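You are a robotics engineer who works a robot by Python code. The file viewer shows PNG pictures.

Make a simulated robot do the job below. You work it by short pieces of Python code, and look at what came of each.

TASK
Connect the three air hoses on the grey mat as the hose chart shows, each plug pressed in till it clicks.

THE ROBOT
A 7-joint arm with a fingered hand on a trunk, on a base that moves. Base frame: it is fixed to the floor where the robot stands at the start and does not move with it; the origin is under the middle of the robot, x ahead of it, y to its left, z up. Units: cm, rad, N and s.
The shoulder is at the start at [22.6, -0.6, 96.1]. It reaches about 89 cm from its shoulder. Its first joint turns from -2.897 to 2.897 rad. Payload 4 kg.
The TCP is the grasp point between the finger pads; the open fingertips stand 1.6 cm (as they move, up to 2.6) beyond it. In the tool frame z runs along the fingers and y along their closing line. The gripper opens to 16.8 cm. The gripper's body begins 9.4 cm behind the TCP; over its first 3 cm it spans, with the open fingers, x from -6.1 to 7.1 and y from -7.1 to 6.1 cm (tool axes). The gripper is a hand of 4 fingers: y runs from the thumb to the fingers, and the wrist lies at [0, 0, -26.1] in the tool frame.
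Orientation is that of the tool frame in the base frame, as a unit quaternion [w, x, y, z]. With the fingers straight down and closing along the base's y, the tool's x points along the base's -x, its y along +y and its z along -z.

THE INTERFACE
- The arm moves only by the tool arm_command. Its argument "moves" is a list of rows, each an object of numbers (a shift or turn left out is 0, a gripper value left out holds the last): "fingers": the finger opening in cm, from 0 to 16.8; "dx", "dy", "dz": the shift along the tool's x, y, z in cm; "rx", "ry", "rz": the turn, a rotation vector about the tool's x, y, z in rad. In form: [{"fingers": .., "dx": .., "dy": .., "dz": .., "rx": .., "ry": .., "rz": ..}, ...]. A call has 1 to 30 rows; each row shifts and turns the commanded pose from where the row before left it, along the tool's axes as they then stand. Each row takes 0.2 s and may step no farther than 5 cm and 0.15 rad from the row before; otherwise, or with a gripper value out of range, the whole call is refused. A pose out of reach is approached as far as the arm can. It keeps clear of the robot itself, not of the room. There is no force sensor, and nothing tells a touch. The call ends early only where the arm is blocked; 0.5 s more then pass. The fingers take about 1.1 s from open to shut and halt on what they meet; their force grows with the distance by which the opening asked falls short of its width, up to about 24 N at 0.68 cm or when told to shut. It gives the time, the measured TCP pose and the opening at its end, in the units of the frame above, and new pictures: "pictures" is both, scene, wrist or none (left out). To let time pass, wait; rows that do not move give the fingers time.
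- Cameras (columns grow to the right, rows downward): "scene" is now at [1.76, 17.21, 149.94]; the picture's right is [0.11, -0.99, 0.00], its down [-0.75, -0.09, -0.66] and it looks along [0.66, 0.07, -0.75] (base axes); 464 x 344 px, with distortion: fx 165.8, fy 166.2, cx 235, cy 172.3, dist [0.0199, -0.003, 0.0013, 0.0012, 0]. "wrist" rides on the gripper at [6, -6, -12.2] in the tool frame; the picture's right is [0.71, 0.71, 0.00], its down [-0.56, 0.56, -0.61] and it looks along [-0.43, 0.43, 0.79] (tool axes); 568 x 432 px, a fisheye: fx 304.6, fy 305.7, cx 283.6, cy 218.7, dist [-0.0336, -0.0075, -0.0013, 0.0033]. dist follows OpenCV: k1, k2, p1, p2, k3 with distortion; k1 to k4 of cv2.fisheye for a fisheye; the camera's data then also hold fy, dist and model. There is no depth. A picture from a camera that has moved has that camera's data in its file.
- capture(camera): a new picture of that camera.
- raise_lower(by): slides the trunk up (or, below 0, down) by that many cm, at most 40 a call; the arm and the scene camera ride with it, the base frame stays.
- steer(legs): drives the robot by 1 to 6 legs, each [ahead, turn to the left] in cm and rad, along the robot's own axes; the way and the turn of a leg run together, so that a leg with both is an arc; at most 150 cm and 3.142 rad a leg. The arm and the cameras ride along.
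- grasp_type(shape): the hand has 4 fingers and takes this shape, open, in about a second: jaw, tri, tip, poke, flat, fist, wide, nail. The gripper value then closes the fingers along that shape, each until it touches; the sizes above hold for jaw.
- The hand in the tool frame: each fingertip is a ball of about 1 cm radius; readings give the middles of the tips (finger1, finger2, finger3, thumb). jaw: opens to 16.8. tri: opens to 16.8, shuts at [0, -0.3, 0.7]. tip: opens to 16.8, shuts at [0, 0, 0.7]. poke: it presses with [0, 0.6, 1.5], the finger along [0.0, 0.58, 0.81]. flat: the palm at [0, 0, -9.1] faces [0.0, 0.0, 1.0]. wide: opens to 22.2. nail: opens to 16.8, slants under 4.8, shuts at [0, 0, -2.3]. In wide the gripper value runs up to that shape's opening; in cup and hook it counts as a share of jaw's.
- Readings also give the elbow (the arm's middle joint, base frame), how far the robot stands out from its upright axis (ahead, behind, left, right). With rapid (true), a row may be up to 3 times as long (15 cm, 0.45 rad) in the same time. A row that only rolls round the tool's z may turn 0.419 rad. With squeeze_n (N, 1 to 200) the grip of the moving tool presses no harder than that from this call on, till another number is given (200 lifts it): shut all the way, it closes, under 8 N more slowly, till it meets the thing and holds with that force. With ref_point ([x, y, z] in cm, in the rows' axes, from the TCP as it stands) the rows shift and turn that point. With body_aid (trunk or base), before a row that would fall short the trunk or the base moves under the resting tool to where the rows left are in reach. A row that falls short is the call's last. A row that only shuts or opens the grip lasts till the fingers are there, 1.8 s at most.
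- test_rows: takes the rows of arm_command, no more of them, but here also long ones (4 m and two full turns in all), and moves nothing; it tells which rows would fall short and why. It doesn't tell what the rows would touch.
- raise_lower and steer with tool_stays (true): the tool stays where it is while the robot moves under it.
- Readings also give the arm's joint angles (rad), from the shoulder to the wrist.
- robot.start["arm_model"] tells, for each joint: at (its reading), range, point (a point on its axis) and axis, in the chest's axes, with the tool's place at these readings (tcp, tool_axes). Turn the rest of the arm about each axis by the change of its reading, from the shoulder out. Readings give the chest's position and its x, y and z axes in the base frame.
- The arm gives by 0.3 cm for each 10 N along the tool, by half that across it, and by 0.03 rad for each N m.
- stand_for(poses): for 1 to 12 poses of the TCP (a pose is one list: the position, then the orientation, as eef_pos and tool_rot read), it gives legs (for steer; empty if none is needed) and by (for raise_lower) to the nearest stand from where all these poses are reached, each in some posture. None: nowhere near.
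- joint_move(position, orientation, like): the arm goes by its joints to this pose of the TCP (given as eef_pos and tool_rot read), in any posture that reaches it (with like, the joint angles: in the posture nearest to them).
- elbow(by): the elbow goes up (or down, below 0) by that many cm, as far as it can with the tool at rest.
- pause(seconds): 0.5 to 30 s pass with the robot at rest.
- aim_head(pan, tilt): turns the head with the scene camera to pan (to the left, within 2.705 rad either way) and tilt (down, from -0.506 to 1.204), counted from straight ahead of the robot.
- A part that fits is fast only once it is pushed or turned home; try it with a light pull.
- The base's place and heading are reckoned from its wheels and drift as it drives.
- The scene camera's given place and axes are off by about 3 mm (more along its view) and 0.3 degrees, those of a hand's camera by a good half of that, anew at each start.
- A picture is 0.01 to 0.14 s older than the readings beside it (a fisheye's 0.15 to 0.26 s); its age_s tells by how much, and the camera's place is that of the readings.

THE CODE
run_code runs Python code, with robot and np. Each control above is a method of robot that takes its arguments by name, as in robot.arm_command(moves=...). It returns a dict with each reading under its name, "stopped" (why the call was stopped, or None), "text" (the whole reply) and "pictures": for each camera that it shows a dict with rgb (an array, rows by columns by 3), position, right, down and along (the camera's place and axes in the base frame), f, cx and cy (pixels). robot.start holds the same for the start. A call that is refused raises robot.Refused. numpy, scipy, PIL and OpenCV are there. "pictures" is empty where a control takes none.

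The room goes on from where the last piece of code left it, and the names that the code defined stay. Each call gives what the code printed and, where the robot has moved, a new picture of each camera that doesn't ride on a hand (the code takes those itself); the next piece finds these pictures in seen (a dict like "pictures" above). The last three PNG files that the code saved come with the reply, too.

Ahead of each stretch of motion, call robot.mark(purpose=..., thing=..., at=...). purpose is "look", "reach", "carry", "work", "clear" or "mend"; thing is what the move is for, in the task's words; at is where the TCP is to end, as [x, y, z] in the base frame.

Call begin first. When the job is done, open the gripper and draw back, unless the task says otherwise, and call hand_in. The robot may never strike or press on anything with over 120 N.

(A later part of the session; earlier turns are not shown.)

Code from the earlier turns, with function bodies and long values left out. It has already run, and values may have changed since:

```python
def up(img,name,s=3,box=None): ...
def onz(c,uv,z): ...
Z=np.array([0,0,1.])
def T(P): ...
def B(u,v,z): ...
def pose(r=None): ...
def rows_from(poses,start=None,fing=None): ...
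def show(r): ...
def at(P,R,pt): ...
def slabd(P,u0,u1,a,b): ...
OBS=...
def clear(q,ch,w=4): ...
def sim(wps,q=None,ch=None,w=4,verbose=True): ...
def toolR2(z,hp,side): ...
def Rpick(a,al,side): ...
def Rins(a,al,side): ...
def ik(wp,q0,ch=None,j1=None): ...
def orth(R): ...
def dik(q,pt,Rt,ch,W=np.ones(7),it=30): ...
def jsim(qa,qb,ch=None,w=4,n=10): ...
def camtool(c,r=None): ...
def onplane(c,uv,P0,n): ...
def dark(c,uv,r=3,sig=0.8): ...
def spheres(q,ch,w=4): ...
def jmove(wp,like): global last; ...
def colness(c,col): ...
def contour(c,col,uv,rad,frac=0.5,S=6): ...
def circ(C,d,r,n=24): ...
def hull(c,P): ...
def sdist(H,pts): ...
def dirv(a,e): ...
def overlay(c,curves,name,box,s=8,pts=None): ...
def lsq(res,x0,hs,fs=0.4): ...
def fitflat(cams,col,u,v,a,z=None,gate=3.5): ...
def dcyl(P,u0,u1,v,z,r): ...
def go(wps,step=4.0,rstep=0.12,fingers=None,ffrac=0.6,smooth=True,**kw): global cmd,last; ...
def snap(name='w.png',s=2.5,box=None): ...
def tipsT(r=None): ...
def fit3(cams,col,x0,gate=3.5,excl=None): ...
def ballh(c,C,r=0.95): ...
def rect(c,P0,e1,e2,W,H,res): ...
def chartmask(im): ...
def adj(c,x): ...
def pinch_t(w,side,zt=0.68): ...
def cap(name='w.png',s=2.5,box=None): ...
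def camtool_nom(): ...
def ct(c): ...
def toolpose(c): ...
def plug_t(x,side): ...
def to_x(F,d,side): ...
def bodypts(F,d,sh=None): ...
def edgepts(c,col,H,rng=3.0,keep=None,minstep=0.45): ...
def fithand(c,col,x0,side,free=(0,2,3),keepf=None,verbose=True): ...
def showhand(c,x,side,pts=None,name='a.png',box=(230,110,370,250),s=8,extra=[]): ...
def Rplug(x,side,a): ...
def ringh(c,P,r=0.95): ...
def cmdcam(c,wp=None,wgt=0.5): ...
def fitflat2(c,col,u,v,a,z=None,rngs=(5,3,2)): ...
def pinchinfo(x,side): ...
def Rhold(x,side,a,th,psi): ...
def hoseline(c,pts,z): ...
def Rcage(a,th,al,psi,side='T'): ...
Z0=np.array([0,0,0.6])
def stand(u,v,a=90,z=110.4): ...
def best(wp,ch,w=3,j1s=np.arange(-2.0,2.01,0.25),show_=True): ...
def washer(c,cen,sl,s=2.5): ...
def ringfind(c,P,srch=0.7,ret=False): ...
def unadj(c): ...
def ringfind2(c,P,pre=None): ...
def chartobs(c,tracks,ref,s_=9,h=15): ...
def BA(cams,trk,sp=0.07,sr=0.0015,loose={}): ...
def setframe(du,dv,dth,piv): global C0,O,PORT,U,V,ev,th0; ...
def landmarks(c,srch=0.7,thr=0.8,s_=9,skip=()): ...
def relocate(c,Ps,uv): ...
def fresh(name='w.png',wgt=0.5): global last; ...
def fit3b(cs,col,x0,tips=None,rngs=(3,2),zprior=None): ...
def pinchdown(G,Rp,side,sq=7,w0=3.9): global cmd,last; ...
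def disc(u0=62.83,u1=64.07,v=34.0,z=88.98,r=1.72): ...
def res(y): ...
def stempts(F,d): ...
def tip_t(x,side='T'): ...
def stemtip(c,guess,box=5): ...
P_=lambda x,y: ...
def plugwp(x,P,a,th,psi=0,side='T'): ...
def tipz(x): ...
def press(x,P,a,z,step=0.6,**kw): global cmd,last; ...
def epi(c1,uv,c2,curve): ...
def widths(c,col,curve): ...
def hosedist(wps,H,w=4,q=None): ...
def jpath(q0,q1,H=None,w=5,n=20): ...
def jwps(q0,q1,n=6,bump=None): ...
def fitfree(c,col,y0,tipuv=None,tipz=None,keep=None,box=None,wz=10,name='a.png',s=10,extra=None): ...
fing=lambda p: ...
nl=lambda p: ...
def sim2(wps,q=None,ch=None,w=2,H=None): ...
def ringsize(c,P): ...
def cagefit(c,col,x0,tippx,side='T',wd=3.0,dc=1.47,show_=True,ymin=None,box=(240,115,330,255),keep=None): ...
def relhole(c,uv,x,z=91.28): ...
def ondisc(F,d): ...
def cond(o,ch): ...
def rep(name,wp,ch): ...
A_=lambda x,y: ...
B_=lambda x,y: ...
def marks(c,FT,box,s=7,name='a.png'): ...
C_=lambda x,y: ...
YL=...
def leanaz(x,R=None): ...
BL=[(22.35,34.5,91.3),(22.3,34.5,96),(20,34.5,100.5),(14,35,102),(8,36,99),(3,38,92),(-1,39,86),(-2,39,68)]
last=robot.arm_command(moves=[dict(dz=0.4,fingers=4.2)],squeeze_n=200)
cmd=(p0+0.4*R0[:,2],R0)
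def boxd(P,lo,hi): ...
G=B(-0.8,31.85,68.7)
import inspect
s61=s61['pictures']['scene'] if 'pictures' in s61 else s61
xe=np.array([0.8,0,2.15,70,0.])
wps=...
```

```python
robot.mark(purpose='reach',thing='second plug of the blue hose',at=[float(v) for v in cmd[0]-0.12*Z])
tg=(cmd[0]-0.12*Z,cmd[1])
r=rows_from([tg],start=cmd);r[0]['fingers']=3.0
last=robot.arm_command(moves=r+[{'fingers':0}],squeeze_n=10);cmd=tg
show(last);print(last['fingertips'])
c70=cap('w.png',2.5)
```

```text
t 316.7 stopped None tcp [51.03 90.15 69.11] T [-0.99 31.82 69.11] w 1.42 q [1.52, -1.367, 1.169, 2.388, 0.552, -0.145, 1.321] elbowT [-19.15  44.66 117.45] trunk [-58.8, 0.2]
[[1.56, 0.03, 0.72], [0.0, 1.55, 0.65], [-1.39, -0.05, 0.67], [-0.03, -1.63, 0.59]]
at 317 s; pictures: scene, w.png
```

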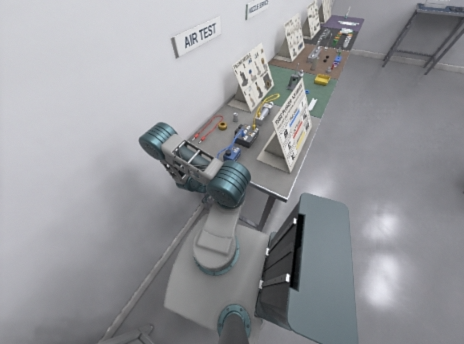

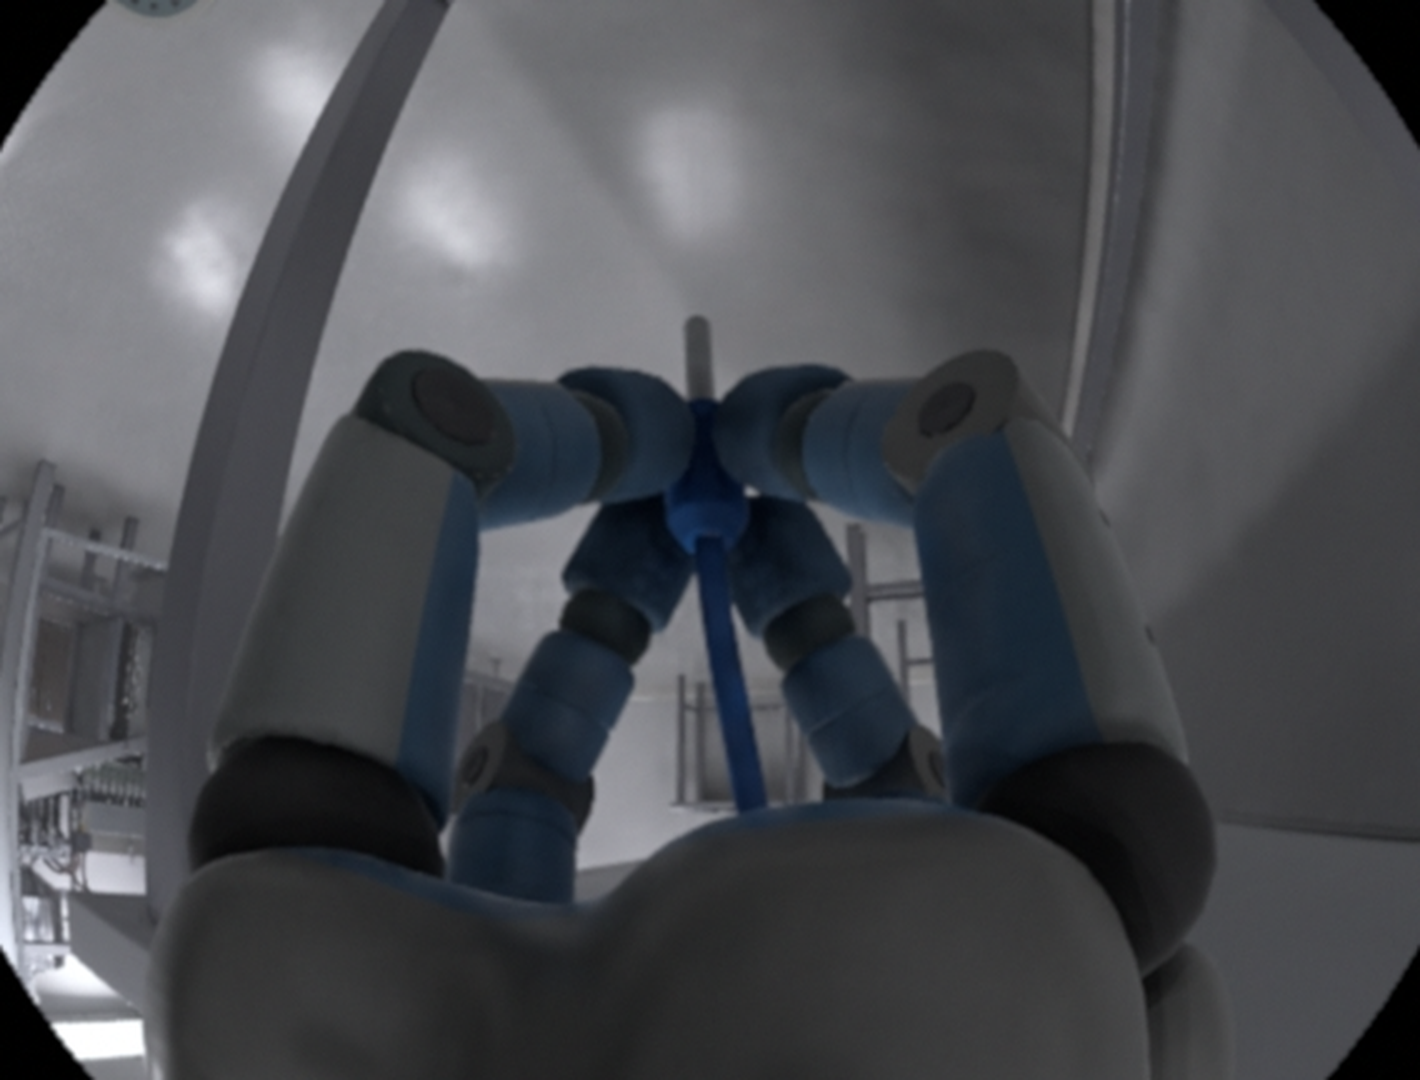

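```python
up(c70['rgb'],'z.png',10,(250,115,315,230))
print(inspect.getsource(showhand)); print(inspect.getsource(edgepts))
xb=cagefit(c70,'blue',[0.8,0,2.1,62,0],(278.6,126.0),dc=1.47,ymin=196,wd=5)
```

```text
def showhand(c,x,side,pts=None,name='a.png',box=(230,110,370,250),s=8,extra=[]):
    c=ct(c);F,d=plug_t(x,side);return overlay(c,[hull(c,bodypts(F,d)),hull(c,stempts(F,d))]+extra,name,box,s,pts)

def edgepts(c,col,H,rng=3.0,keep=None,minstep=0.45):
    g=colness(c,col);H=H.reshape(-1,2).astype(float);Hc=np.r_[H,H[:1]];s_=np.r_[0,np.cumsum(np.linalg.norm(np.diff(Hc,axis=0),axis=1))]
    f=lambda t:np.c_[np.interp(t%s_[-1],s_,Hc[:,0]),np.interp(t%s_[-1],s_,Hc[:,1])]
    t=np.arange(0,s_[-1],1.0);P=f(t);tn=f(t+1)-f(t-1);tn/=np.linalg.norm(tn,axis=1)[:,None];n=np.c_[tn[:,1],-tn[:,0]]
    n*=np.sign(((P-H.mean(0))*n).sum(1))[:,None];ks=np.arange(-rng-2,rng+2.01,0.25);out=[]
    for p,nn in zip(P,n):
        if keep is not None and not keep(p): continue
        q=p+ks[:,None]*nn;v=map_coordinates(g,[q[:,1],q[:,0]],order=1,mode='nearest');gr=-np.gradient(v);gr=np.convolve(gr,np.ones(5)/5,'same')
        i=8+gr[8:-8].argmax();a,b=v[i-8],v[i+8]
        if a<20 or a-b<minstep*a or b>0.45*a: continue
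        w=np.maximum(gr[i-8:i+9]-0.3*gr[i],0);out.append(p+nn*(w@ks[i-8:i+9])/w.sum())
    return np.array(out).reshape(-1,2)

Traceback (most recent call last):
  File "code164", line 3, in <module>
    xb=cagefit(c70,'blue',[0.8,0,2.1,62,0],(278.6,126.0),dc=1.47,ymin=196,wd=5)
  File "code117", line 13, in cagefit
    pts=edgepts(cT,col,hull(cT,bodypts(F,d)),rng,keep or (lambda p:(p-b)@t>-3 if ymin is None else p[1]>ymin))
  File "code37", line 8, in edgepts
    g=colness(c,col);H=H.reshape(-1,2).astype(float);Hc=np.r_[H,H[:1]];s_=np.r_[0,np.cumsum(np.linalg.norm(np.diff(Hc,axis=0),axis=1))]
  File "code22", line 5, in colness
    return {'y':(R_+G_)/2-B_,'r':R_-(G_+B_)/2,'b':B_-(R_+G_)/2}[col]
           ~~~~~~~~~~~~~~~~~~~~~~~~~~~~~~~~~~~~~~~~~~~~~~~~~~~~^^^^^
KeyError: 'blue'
at 317 s; pictures: z.png
```

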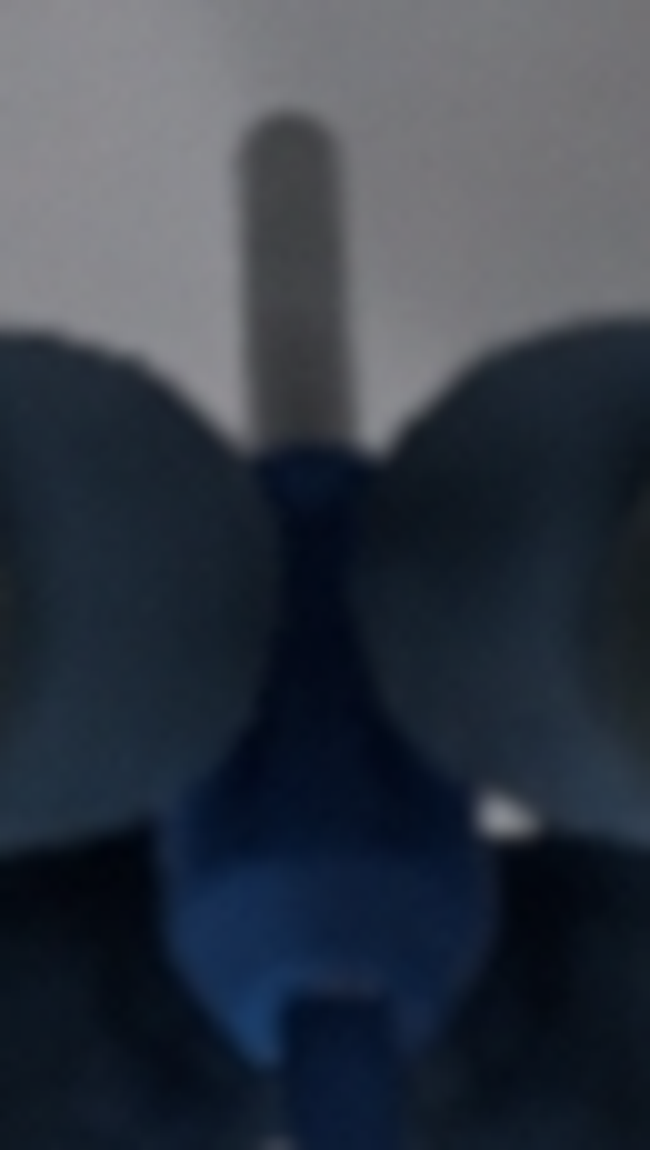

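```python
xb=cagefit(c70,'b',[0.8,0,2.1,66,0],(278.4,125.6),dc=1.5,ymin=196,wd=5)
```

```text
x [ 0.85 -0.06  2.14 63.73 -2.64 -0.83  1.46] dist [1.41 1.51 1.43 1.5 ] behind front [1.22 2.25 2.07 1.21] tip [ 1.36 -1.63  4.69] res 0.16057848295419808
at 317 s; pictures: a.png
```

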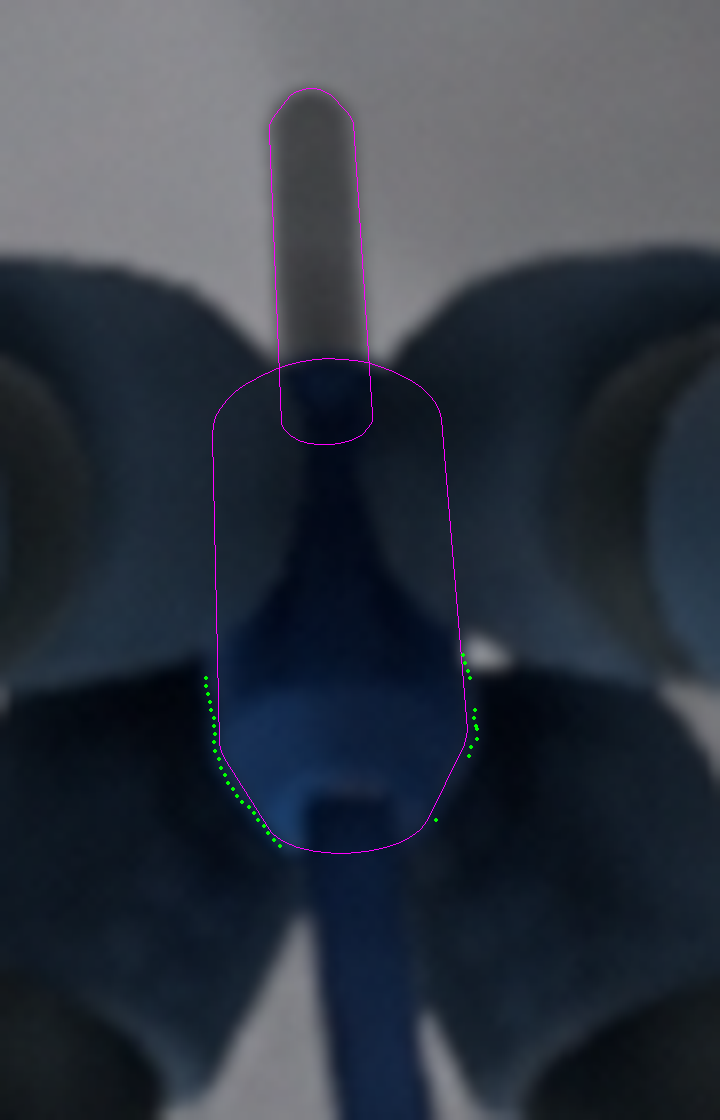

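```python
robot.mark(purpose='carry',thing='second plug of the blue hose to regulator AIR',at=[float(v) for v in plugwp(xb,B(11.65,34.45,93.3),180,90)[0]])
wps=[at(B(-11.0,38,72),Rcage(155,90,58,0),Z0),at(B(-11.5,42,82),Rcage(155,90,62,0),Z0),at(B(-10,43,95),Rcage(160,90,66,0),Z0),at(B(-3,39,102),Rcage(172,90,70,0),Z0)]
q=sim2(wps,H=[YL])
go(wps,step=3.5,rstep=0.1,squeeze_n=20)
c71=cap('w.png',2)
s62=robot.capture(camera='scene')['pictures']['scene'];up(s62['rgb'],'s.png',6,(150,50,330,200))
```

```text
[-11.3  38.1  72.5] q [ 1.27 -1.41  0.95  2.4   0.4   0.19  1.55] err 0.02 marg 0.15 sv 9.5 dq 0.05 [(2.7, 'table', 'palm'), (7.6, 'reg', 'palm'), (14.5, 'wall', 'J4')]
[-11.8  42.1  82.5] q [ 1.26 -1.33  0.47  2.47  0.42  0.49  1.33] err 0.02 marg 0.09 sv 11.4 dq 0.08 [(7.3, 'table', 'prox'), (12.4, 'reg', 'prox'), (13.9, 'wall', 'J6')]
[-10.2  43.1  95.5] q [ 1.31 -1.33 -0.04  2.42  0.59  0.9   0.9 ] err 0.00 marg 0.08 sv 12.0 dq 0.08 [(7.7, 'table', 'prox'), (12.7, 'reg', 'dist'), (13.9, 'wall', 'J6')]
[ -3.2  39.  102.6] q [ 1.54 -1.29 -0.27  2.33  0.68  1.    0.27] err 0.02 marg 0.15 sv 11.5 dq 0.11 [(11.0, 'reg', 'dist'), (12.4, 'table', 'dist'), (14.8, 'wall', 'J6')]
t 320.2 stopped None tcp [ 56.7   94.96 102.61] T [ -3.13  38.94 102.61] w 1.43 q [1.602, -1.368, -0.243, 2.3, 0.689, 1.004, 0.274] elbowT [-17.81  14.88 136.73] trunk [-58.8, 0.2]
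  errT [ 0.07 -0.09  0.05] [-1. -3.  1.] tips [[1.52, 0.03, 0.67], [0.02, 1.35, 0.72], [-1.3, -0.01, 0.76], [0.01, -1.48, 0.52]]
at 320 s; pictures: scene, w.png, s.png
```

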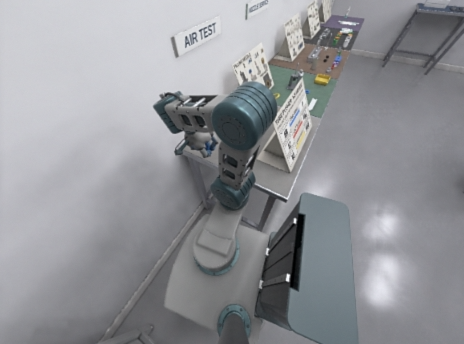

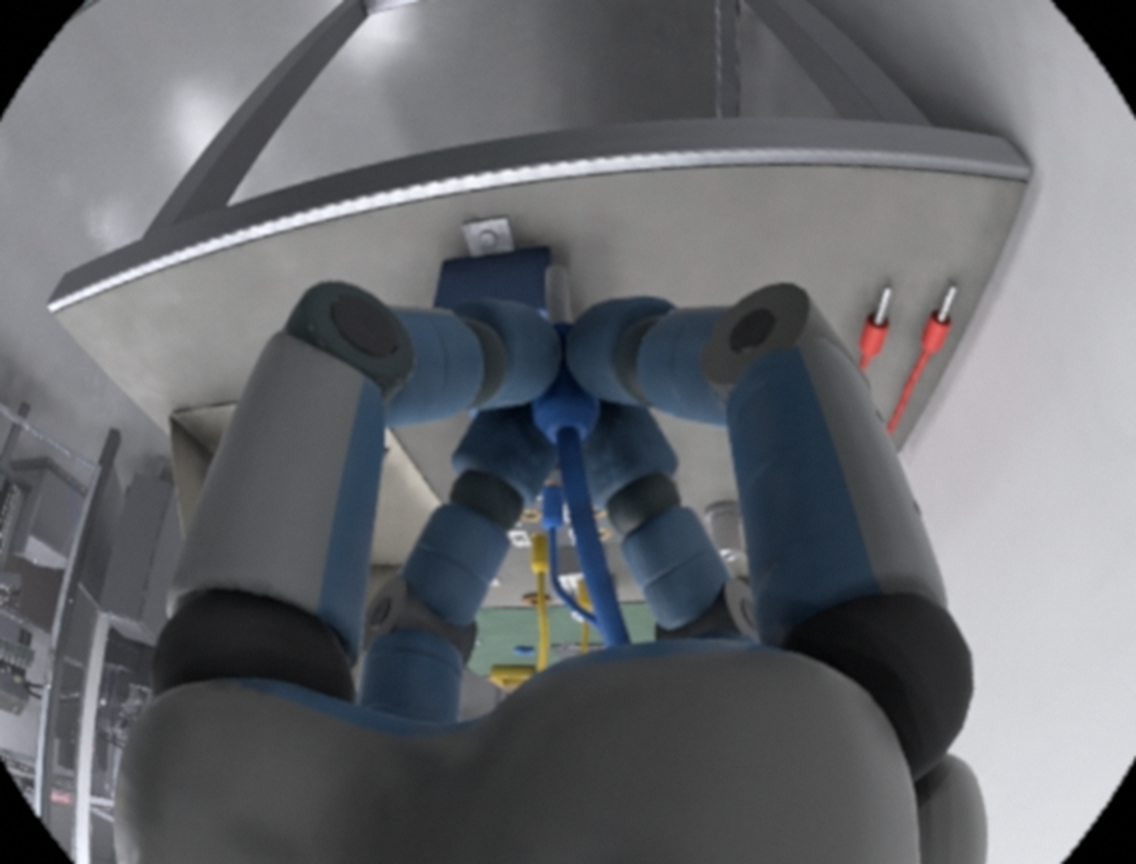

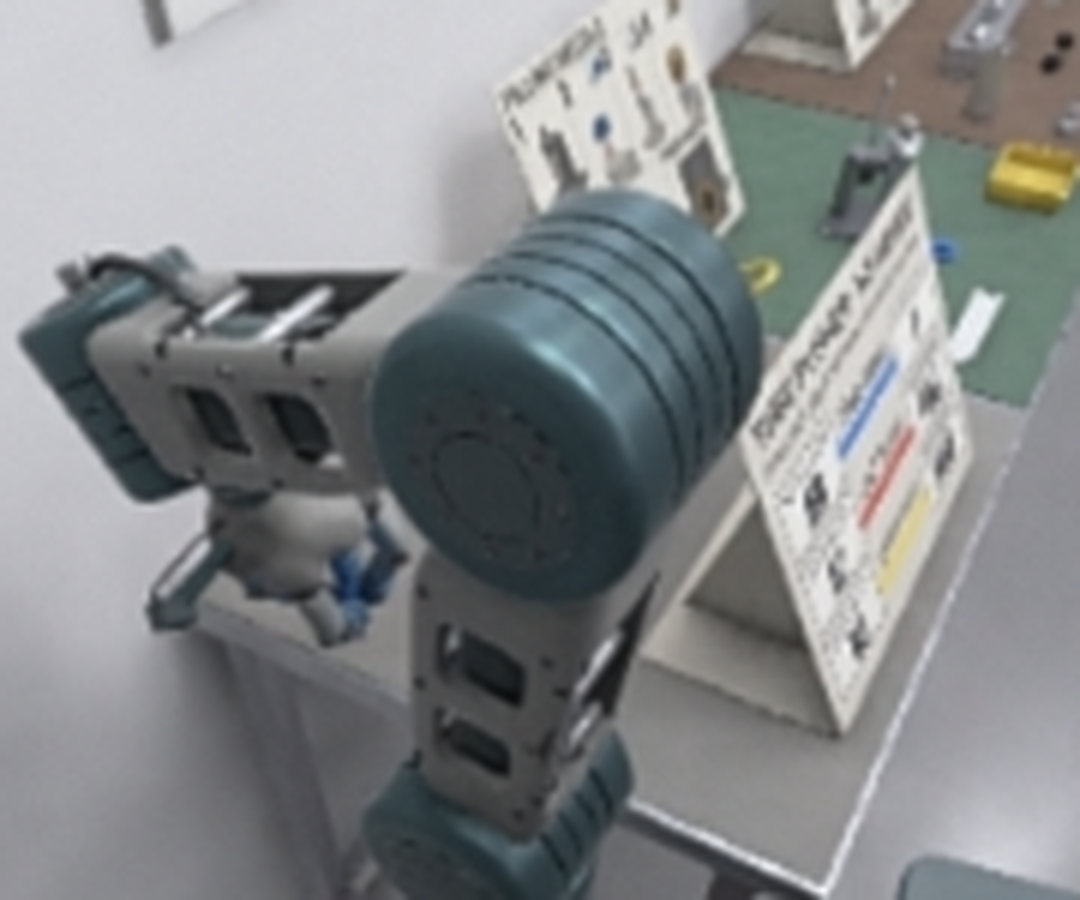

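```python
im=c71['rgb'].astype(float);g=np.clip(im*1.8,0,255).astype(np.uint8);up(g,'z.png',10,(250,115,315,230))
xb=cagefit(c71,'b',[0.4,0,2.2,77,0],(279.0,132.0),dc=1.42,ymin=196,wd=5)
```

```text
x [ 0.68 -0.04  2.14 70.35 -2.36 -0.94  1.4 ] dist [1.38 1.4  1.41 1.39] behind front [1.31 1.92 1.8  1.36] tip [ 1.04 -1.27  4.83] res 0.12480790025002476
at 320 s; pictures: z.png, a.png
```

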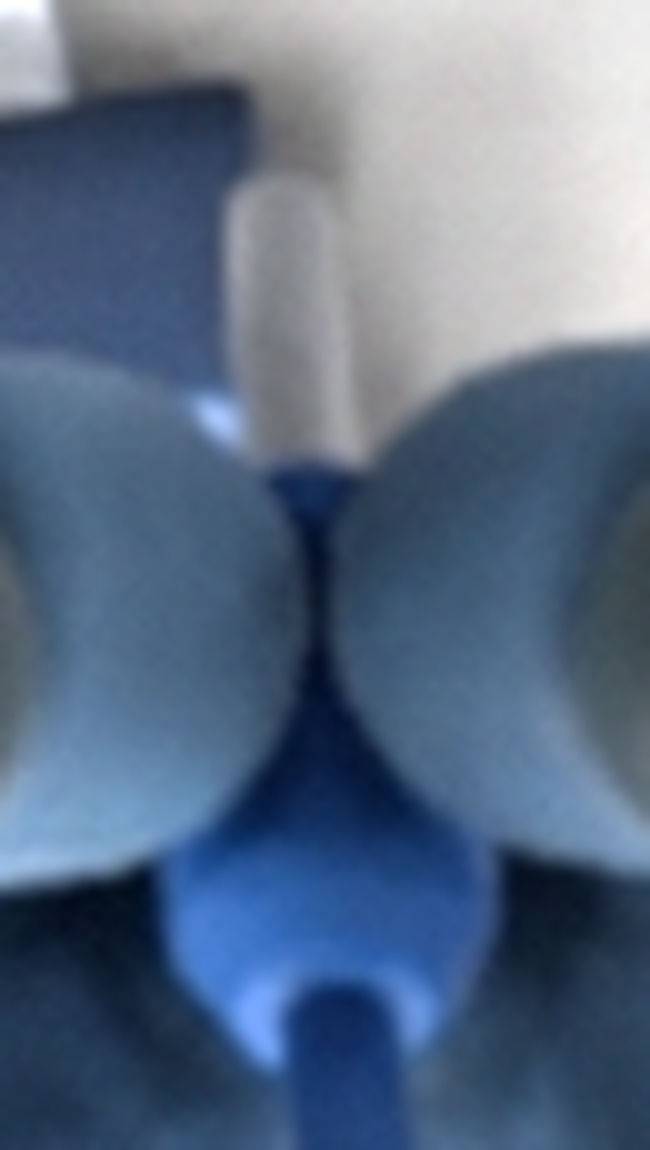

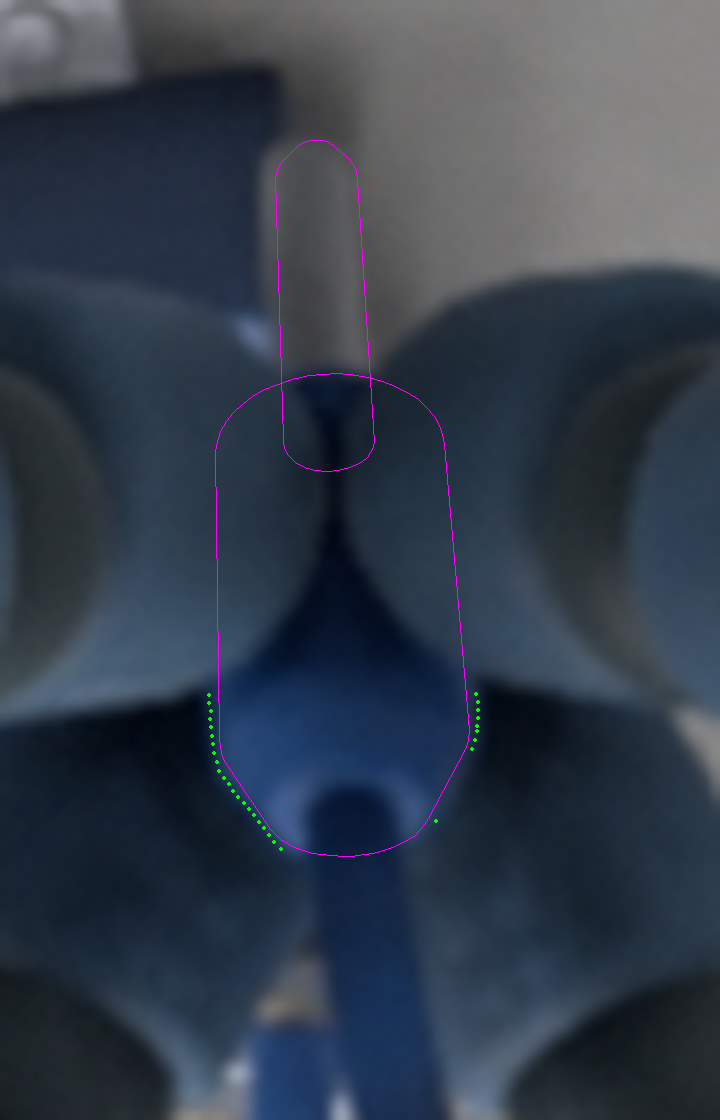

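```python
xb=cagefit(c71,'b',xb,(278.0,132.0),dc=1.42,ymin=196,wd=5,show_=False)
wps=[plugwp(xb,B(9.5,35.0,97.6),180,90),plugwp(xb,B(11.65,34.45,96.0),180,90),plugwp(xb,B(11.65,34.45,93.8),180,90)]
q=sim2(wps,H=[YL])
go(wps,step=3.0,rstep=0.1)
c72=fresh('w.png')
up(np.clip(c72['rgb']*1.5,0,255).astype(np.uint8),'z.png',8,(225,70,335,230))
```

```text
x [ 0.68 -0.07  2.14 70.3  -3.04 -0.92  1.4 ] dist [1.39 1.4  1.4  1.38] behind front [1.32 1.94 1.79 1.35] tip [ 1.   -1.31  4.82] res 0.12008402745354917
[  9.4  35.  102.7] q [ 1.85 -1.07 -0.08  2.13  0.44  0.85 -0.02] err 0.02 marg 0.27 sv 11.4 dq 0.05 [(7.6, 'reg', 'dist'), (10.1, 'chart1', 'prox'), (14.1, 'valve', 'dist')]
[ 11.6  34.4 101.1] q [ 1.88 -1.03 -0.01  2.11  0.39  0.79 -0.04] err 0.00 marg 0.45 sv 11.9 dq 0.04 [(6.0, 'reg', 'dist'), (9.6, 'chart1', 'prox'), (11.6, 'valve', 'dist')]
[11.6 34.4 98.9] q [ 1.89 -1.03  0.03  2.15  0.36  0.71 -0.  ] err 0.00 marg 0.42 sv 12.0 dq 0.04 [(3.8, 'reg', 'dist'), (9.7, 'valve', 'dist'), (9.8, 'chart1', 'palm')]
t 322.5 stopped None tcp [58.27 79.52 98.77] T [11.65 34.19 98.77] w 1.43 q [1.901, -1.047, 0.038, 2.142, 0.367, 0.712, 0.002] elbowT [-14.89  16.19 136.31] trunk [-58.8, 0.2]
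  errT [ 0.09 -0.22 -0.12] [-2.  3. -5.] tips [[1.52, 0.03, 0.67], [0.02, 1.35, 0.72], [-1.3, -0.01, 0.76], [0.01, -1.48, 0.52]]
at 323 s; pictures: scene, w.png, z.png
```

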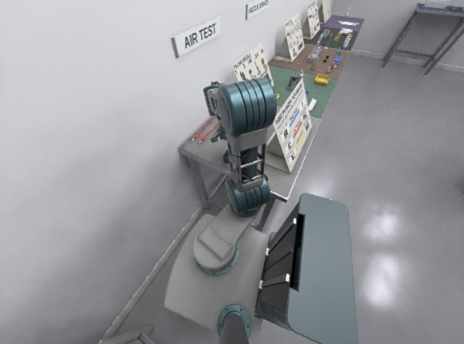

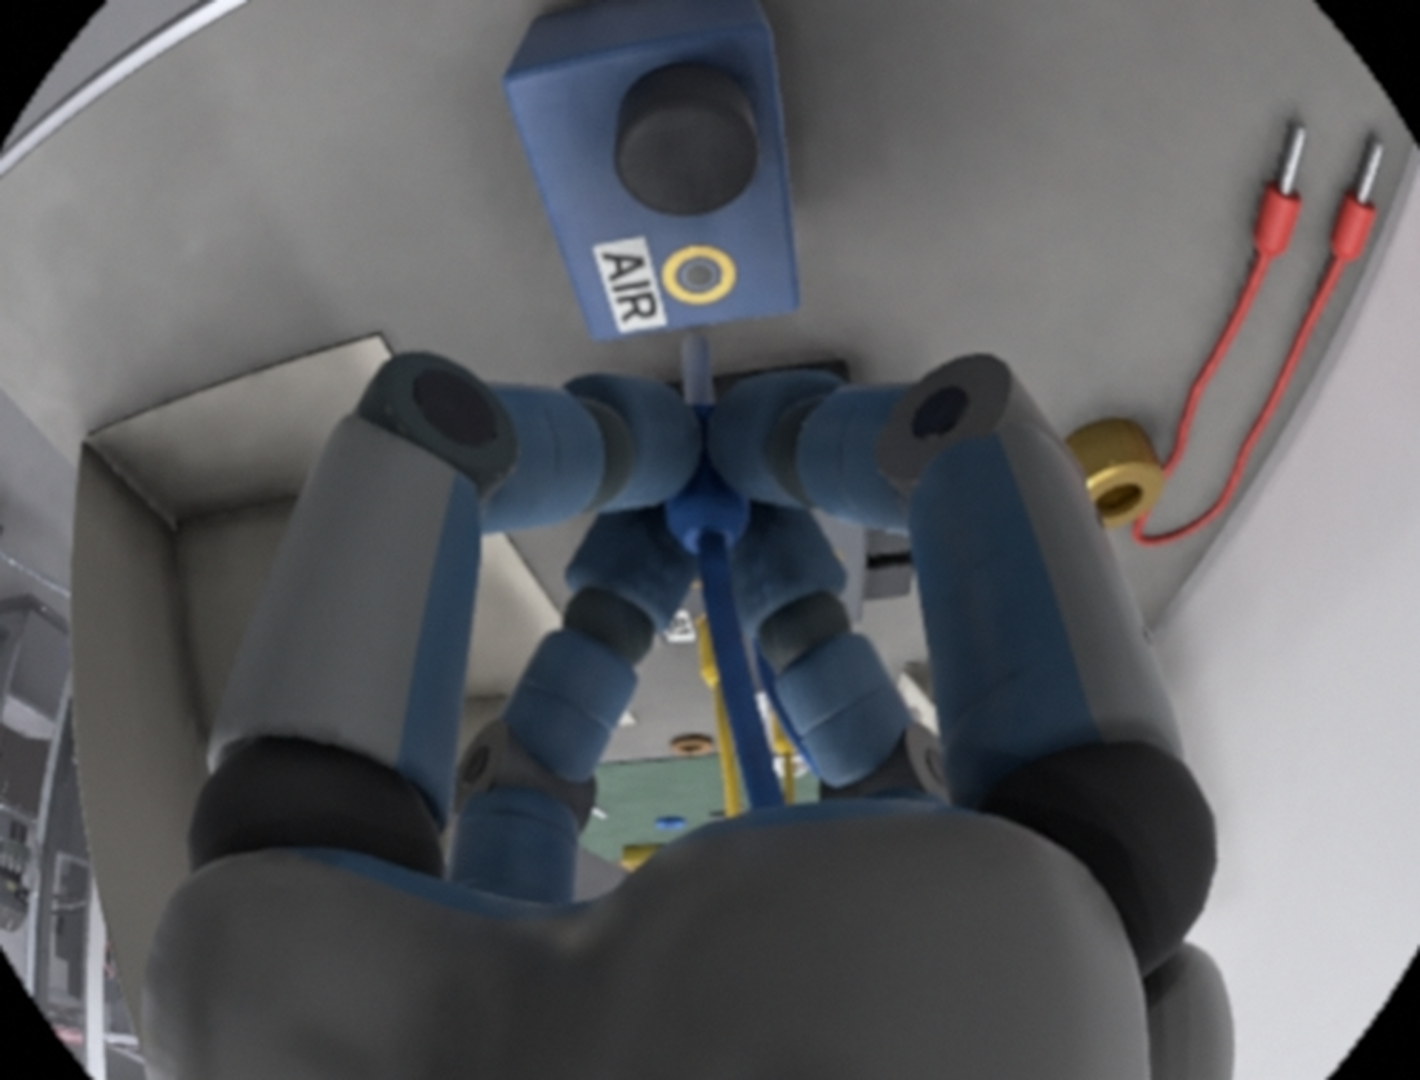

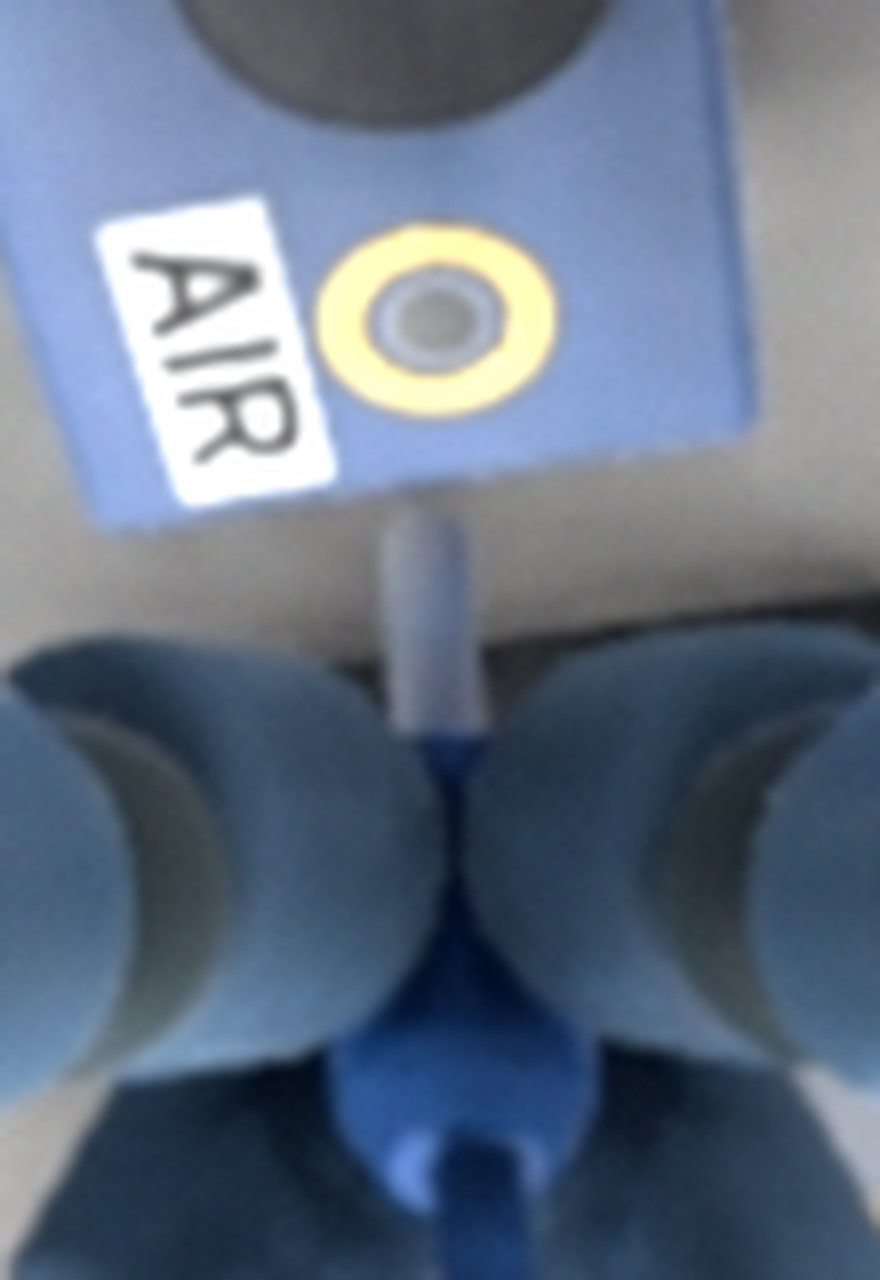

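```python
xb=cagefit(c72,'b',xb,(277.6,133.0),dc=1.42,ymin=196,wd=5)
rf=ringfind(c72,B(11.65,34.45,91.28));print(rf)
d=relhole(c72,rf[0],xb)
print(leanaz(xb), T(cmd[0]+cmd[1]@tip_t(xb)))
try: print(ringsize(c72,B(11.65+rf[2][0],34.45+rf[2][1],91.28)))
except Exception as e: print(e)
# knob
for p in [(247,60),(302,60),(274,85),(275,34)]: print(T(onz(c72,np.array(p,float),93.5)))
```

```text
x [ 0.65 -0.08  2.15 71.33 -3.38 -0.85  1.4 ] dist [1.39 1.4  1.41 1.38] behind front [1.34 1.92 1.76 1.36] tip [ 0.93 -1.28  4.85] res 0.11230627823381185
(array([279.31, 109.73]), 0.9355132579803467, array([0.07, 0.09]))
tip [11.79 34.31 93.72] hole [11.72 34.54 91.28] diff [-0.07  0.23 -2.44]
-178.59154593370002 [11.73 34.41 93.8 ]
(array([ 0.78, -0.01, -0.01]), np.float64(0.003335282581012137))
[ 6.52 33.65 93.5 ]
[ 7.04 36.34 93.5 ]
[ 8.33 34.7  93.5 ]
[ 5.33 35.26 93.5 ]
at 323 s; pictures: a.png
```

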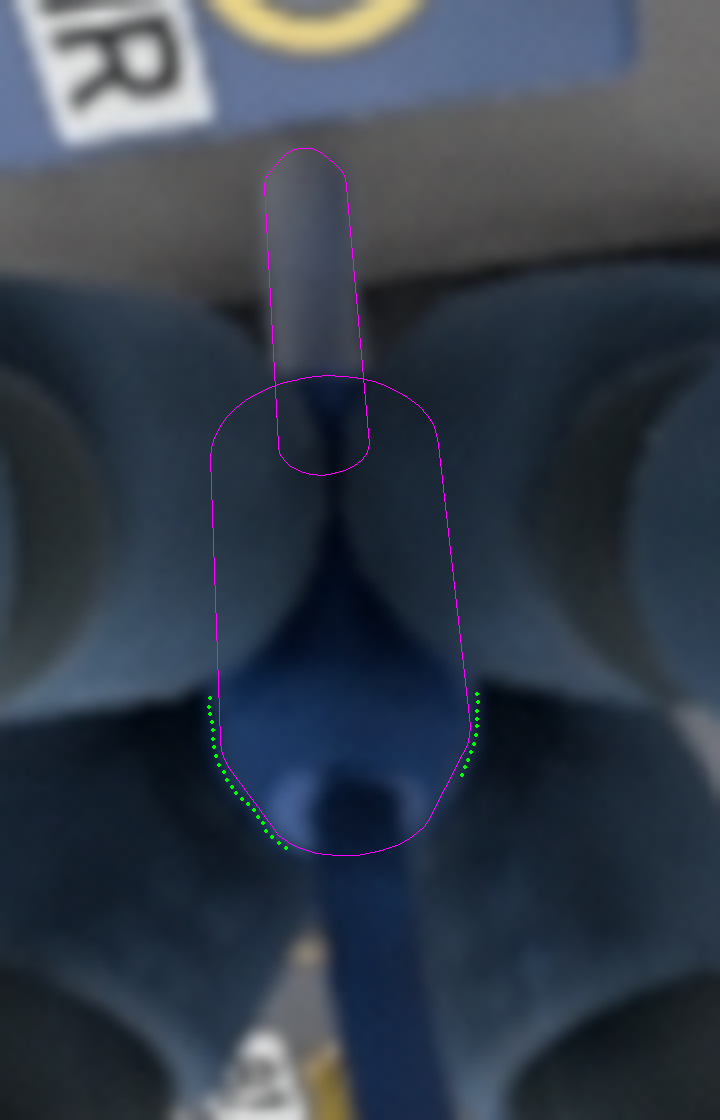

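```python
aa=leanaz(xb);tb=(11.66,34.62)
go([plugwp(xb,B(tb[0],tb[1],91.8),aa,90)],step=1.0)
c73=fresh('w.png')
up(np.clip(c73['rgb']*1.3,0,255).astype(np.uint8),'z.png',10,(240,90,320,180))
rf=ringfind(c73,B(11.72,34.54,91.28));print(rf)
d=relhole(c73,rf[0],xb)
showhand(c73,xb,'T',None,'a.png',(240,100,330,240),8);
```

```text
t 324.2 stopped None tcp [58.56 79.64 97.07] T [11.65 34.51 97.07] w 1.43 q [1.906, -1.03, 0.082, 2.155, 0.319, 0.661, 0.026] elbowT [-14.32  17.   136.26] trunk [-58.8, 0.2]
  errT [ 0.07 -0.07  0.17] [-2.  4. -3.] tips [[1.52, 0.03, 0.67], [0.02, 1.35, 0.72], [-1.3, -0.01, 0.76], [0.01, -1.48, 0.52]]
(array([275.61, 128.99]), 0.893675684928894, array([-0.08, -0.05]))
tip [11.75 34.56 91.79] hole [11.64 34.49 91.28] diff [-0.1  -0.08 -0.51]
at 325 s; pictures: scene, w.png, z.png, a.png
```

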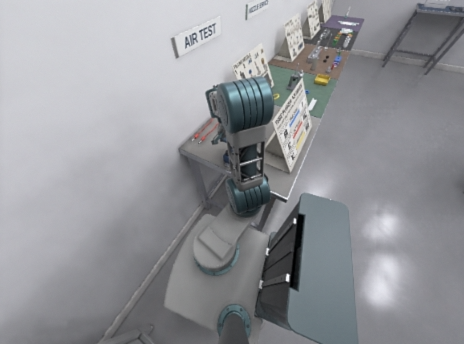

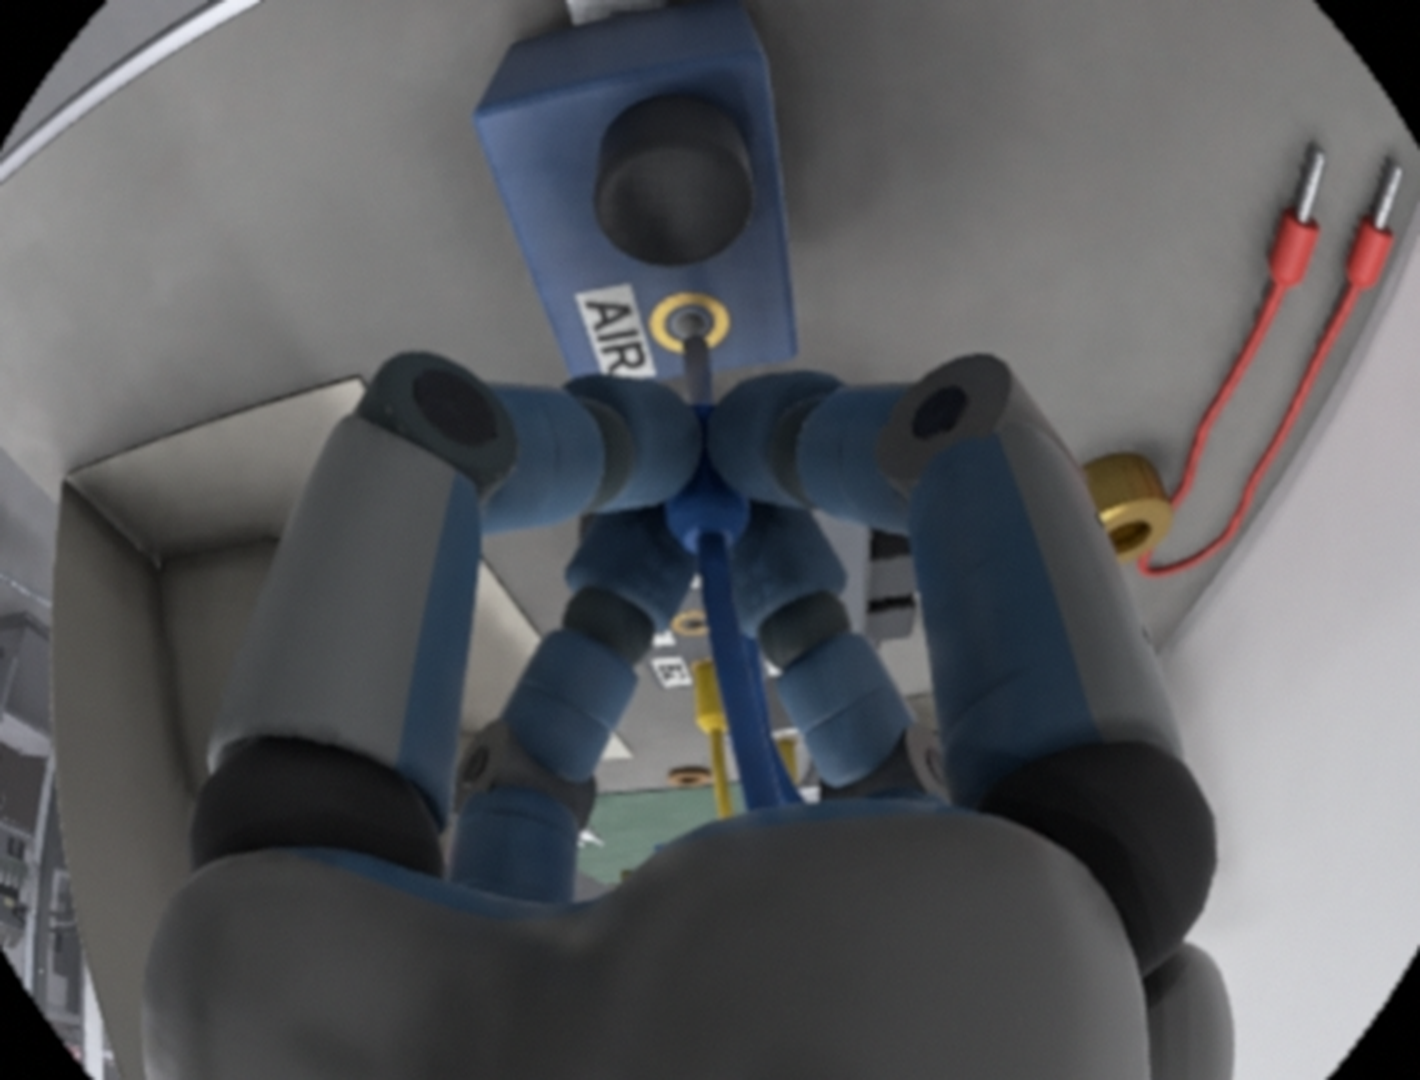

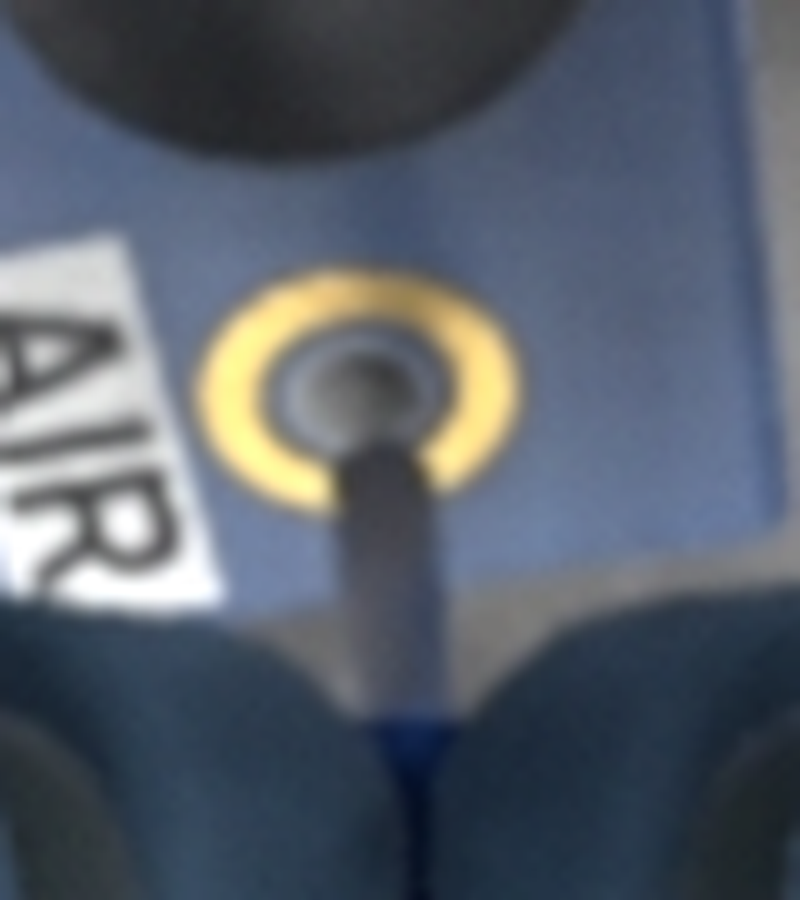

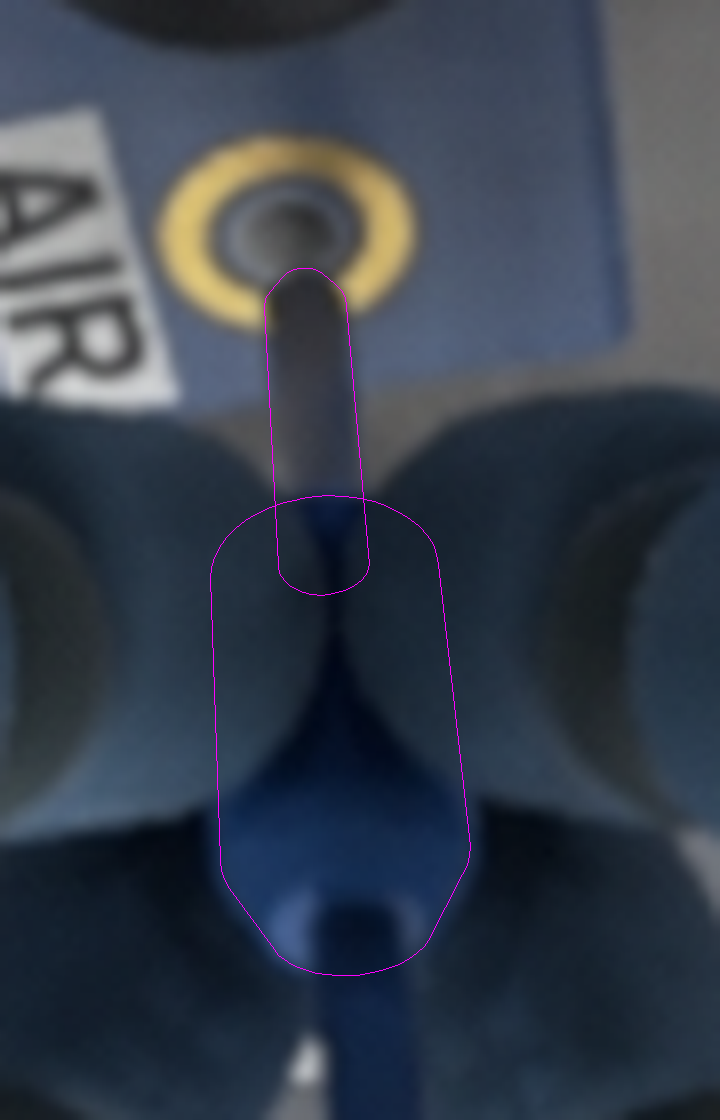

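```python
tb=(11.59,34.56)
robot.mark(purpose='work',thing='press the blue plug into regulator AIR',at=[float(v) for v in plugwp(xb,B(tb[0],tb[1],88.45),aa,90)[0]])
e=press(xb,tb,aa,89.9,squeeze_n=24)
c74=cap('w.png')
up(np.clip(c74['rgb']*1.3,0,255).astype(np.uint8),'z.png',8,(230,90,330,230))
```

```text
z 89.9 tip [11.5  34.52 90.24] err [-0.08 -0.02  0.34] [ 1.  3. -2.] None [[1.52, 0.03, 0.67], [0.02, 1.35, 0.72], [-1.18, -0.04, 0.64], [-0.04, -1.43, 0.39]]
at 326 s; pictures: scene, w.png, z.png
```

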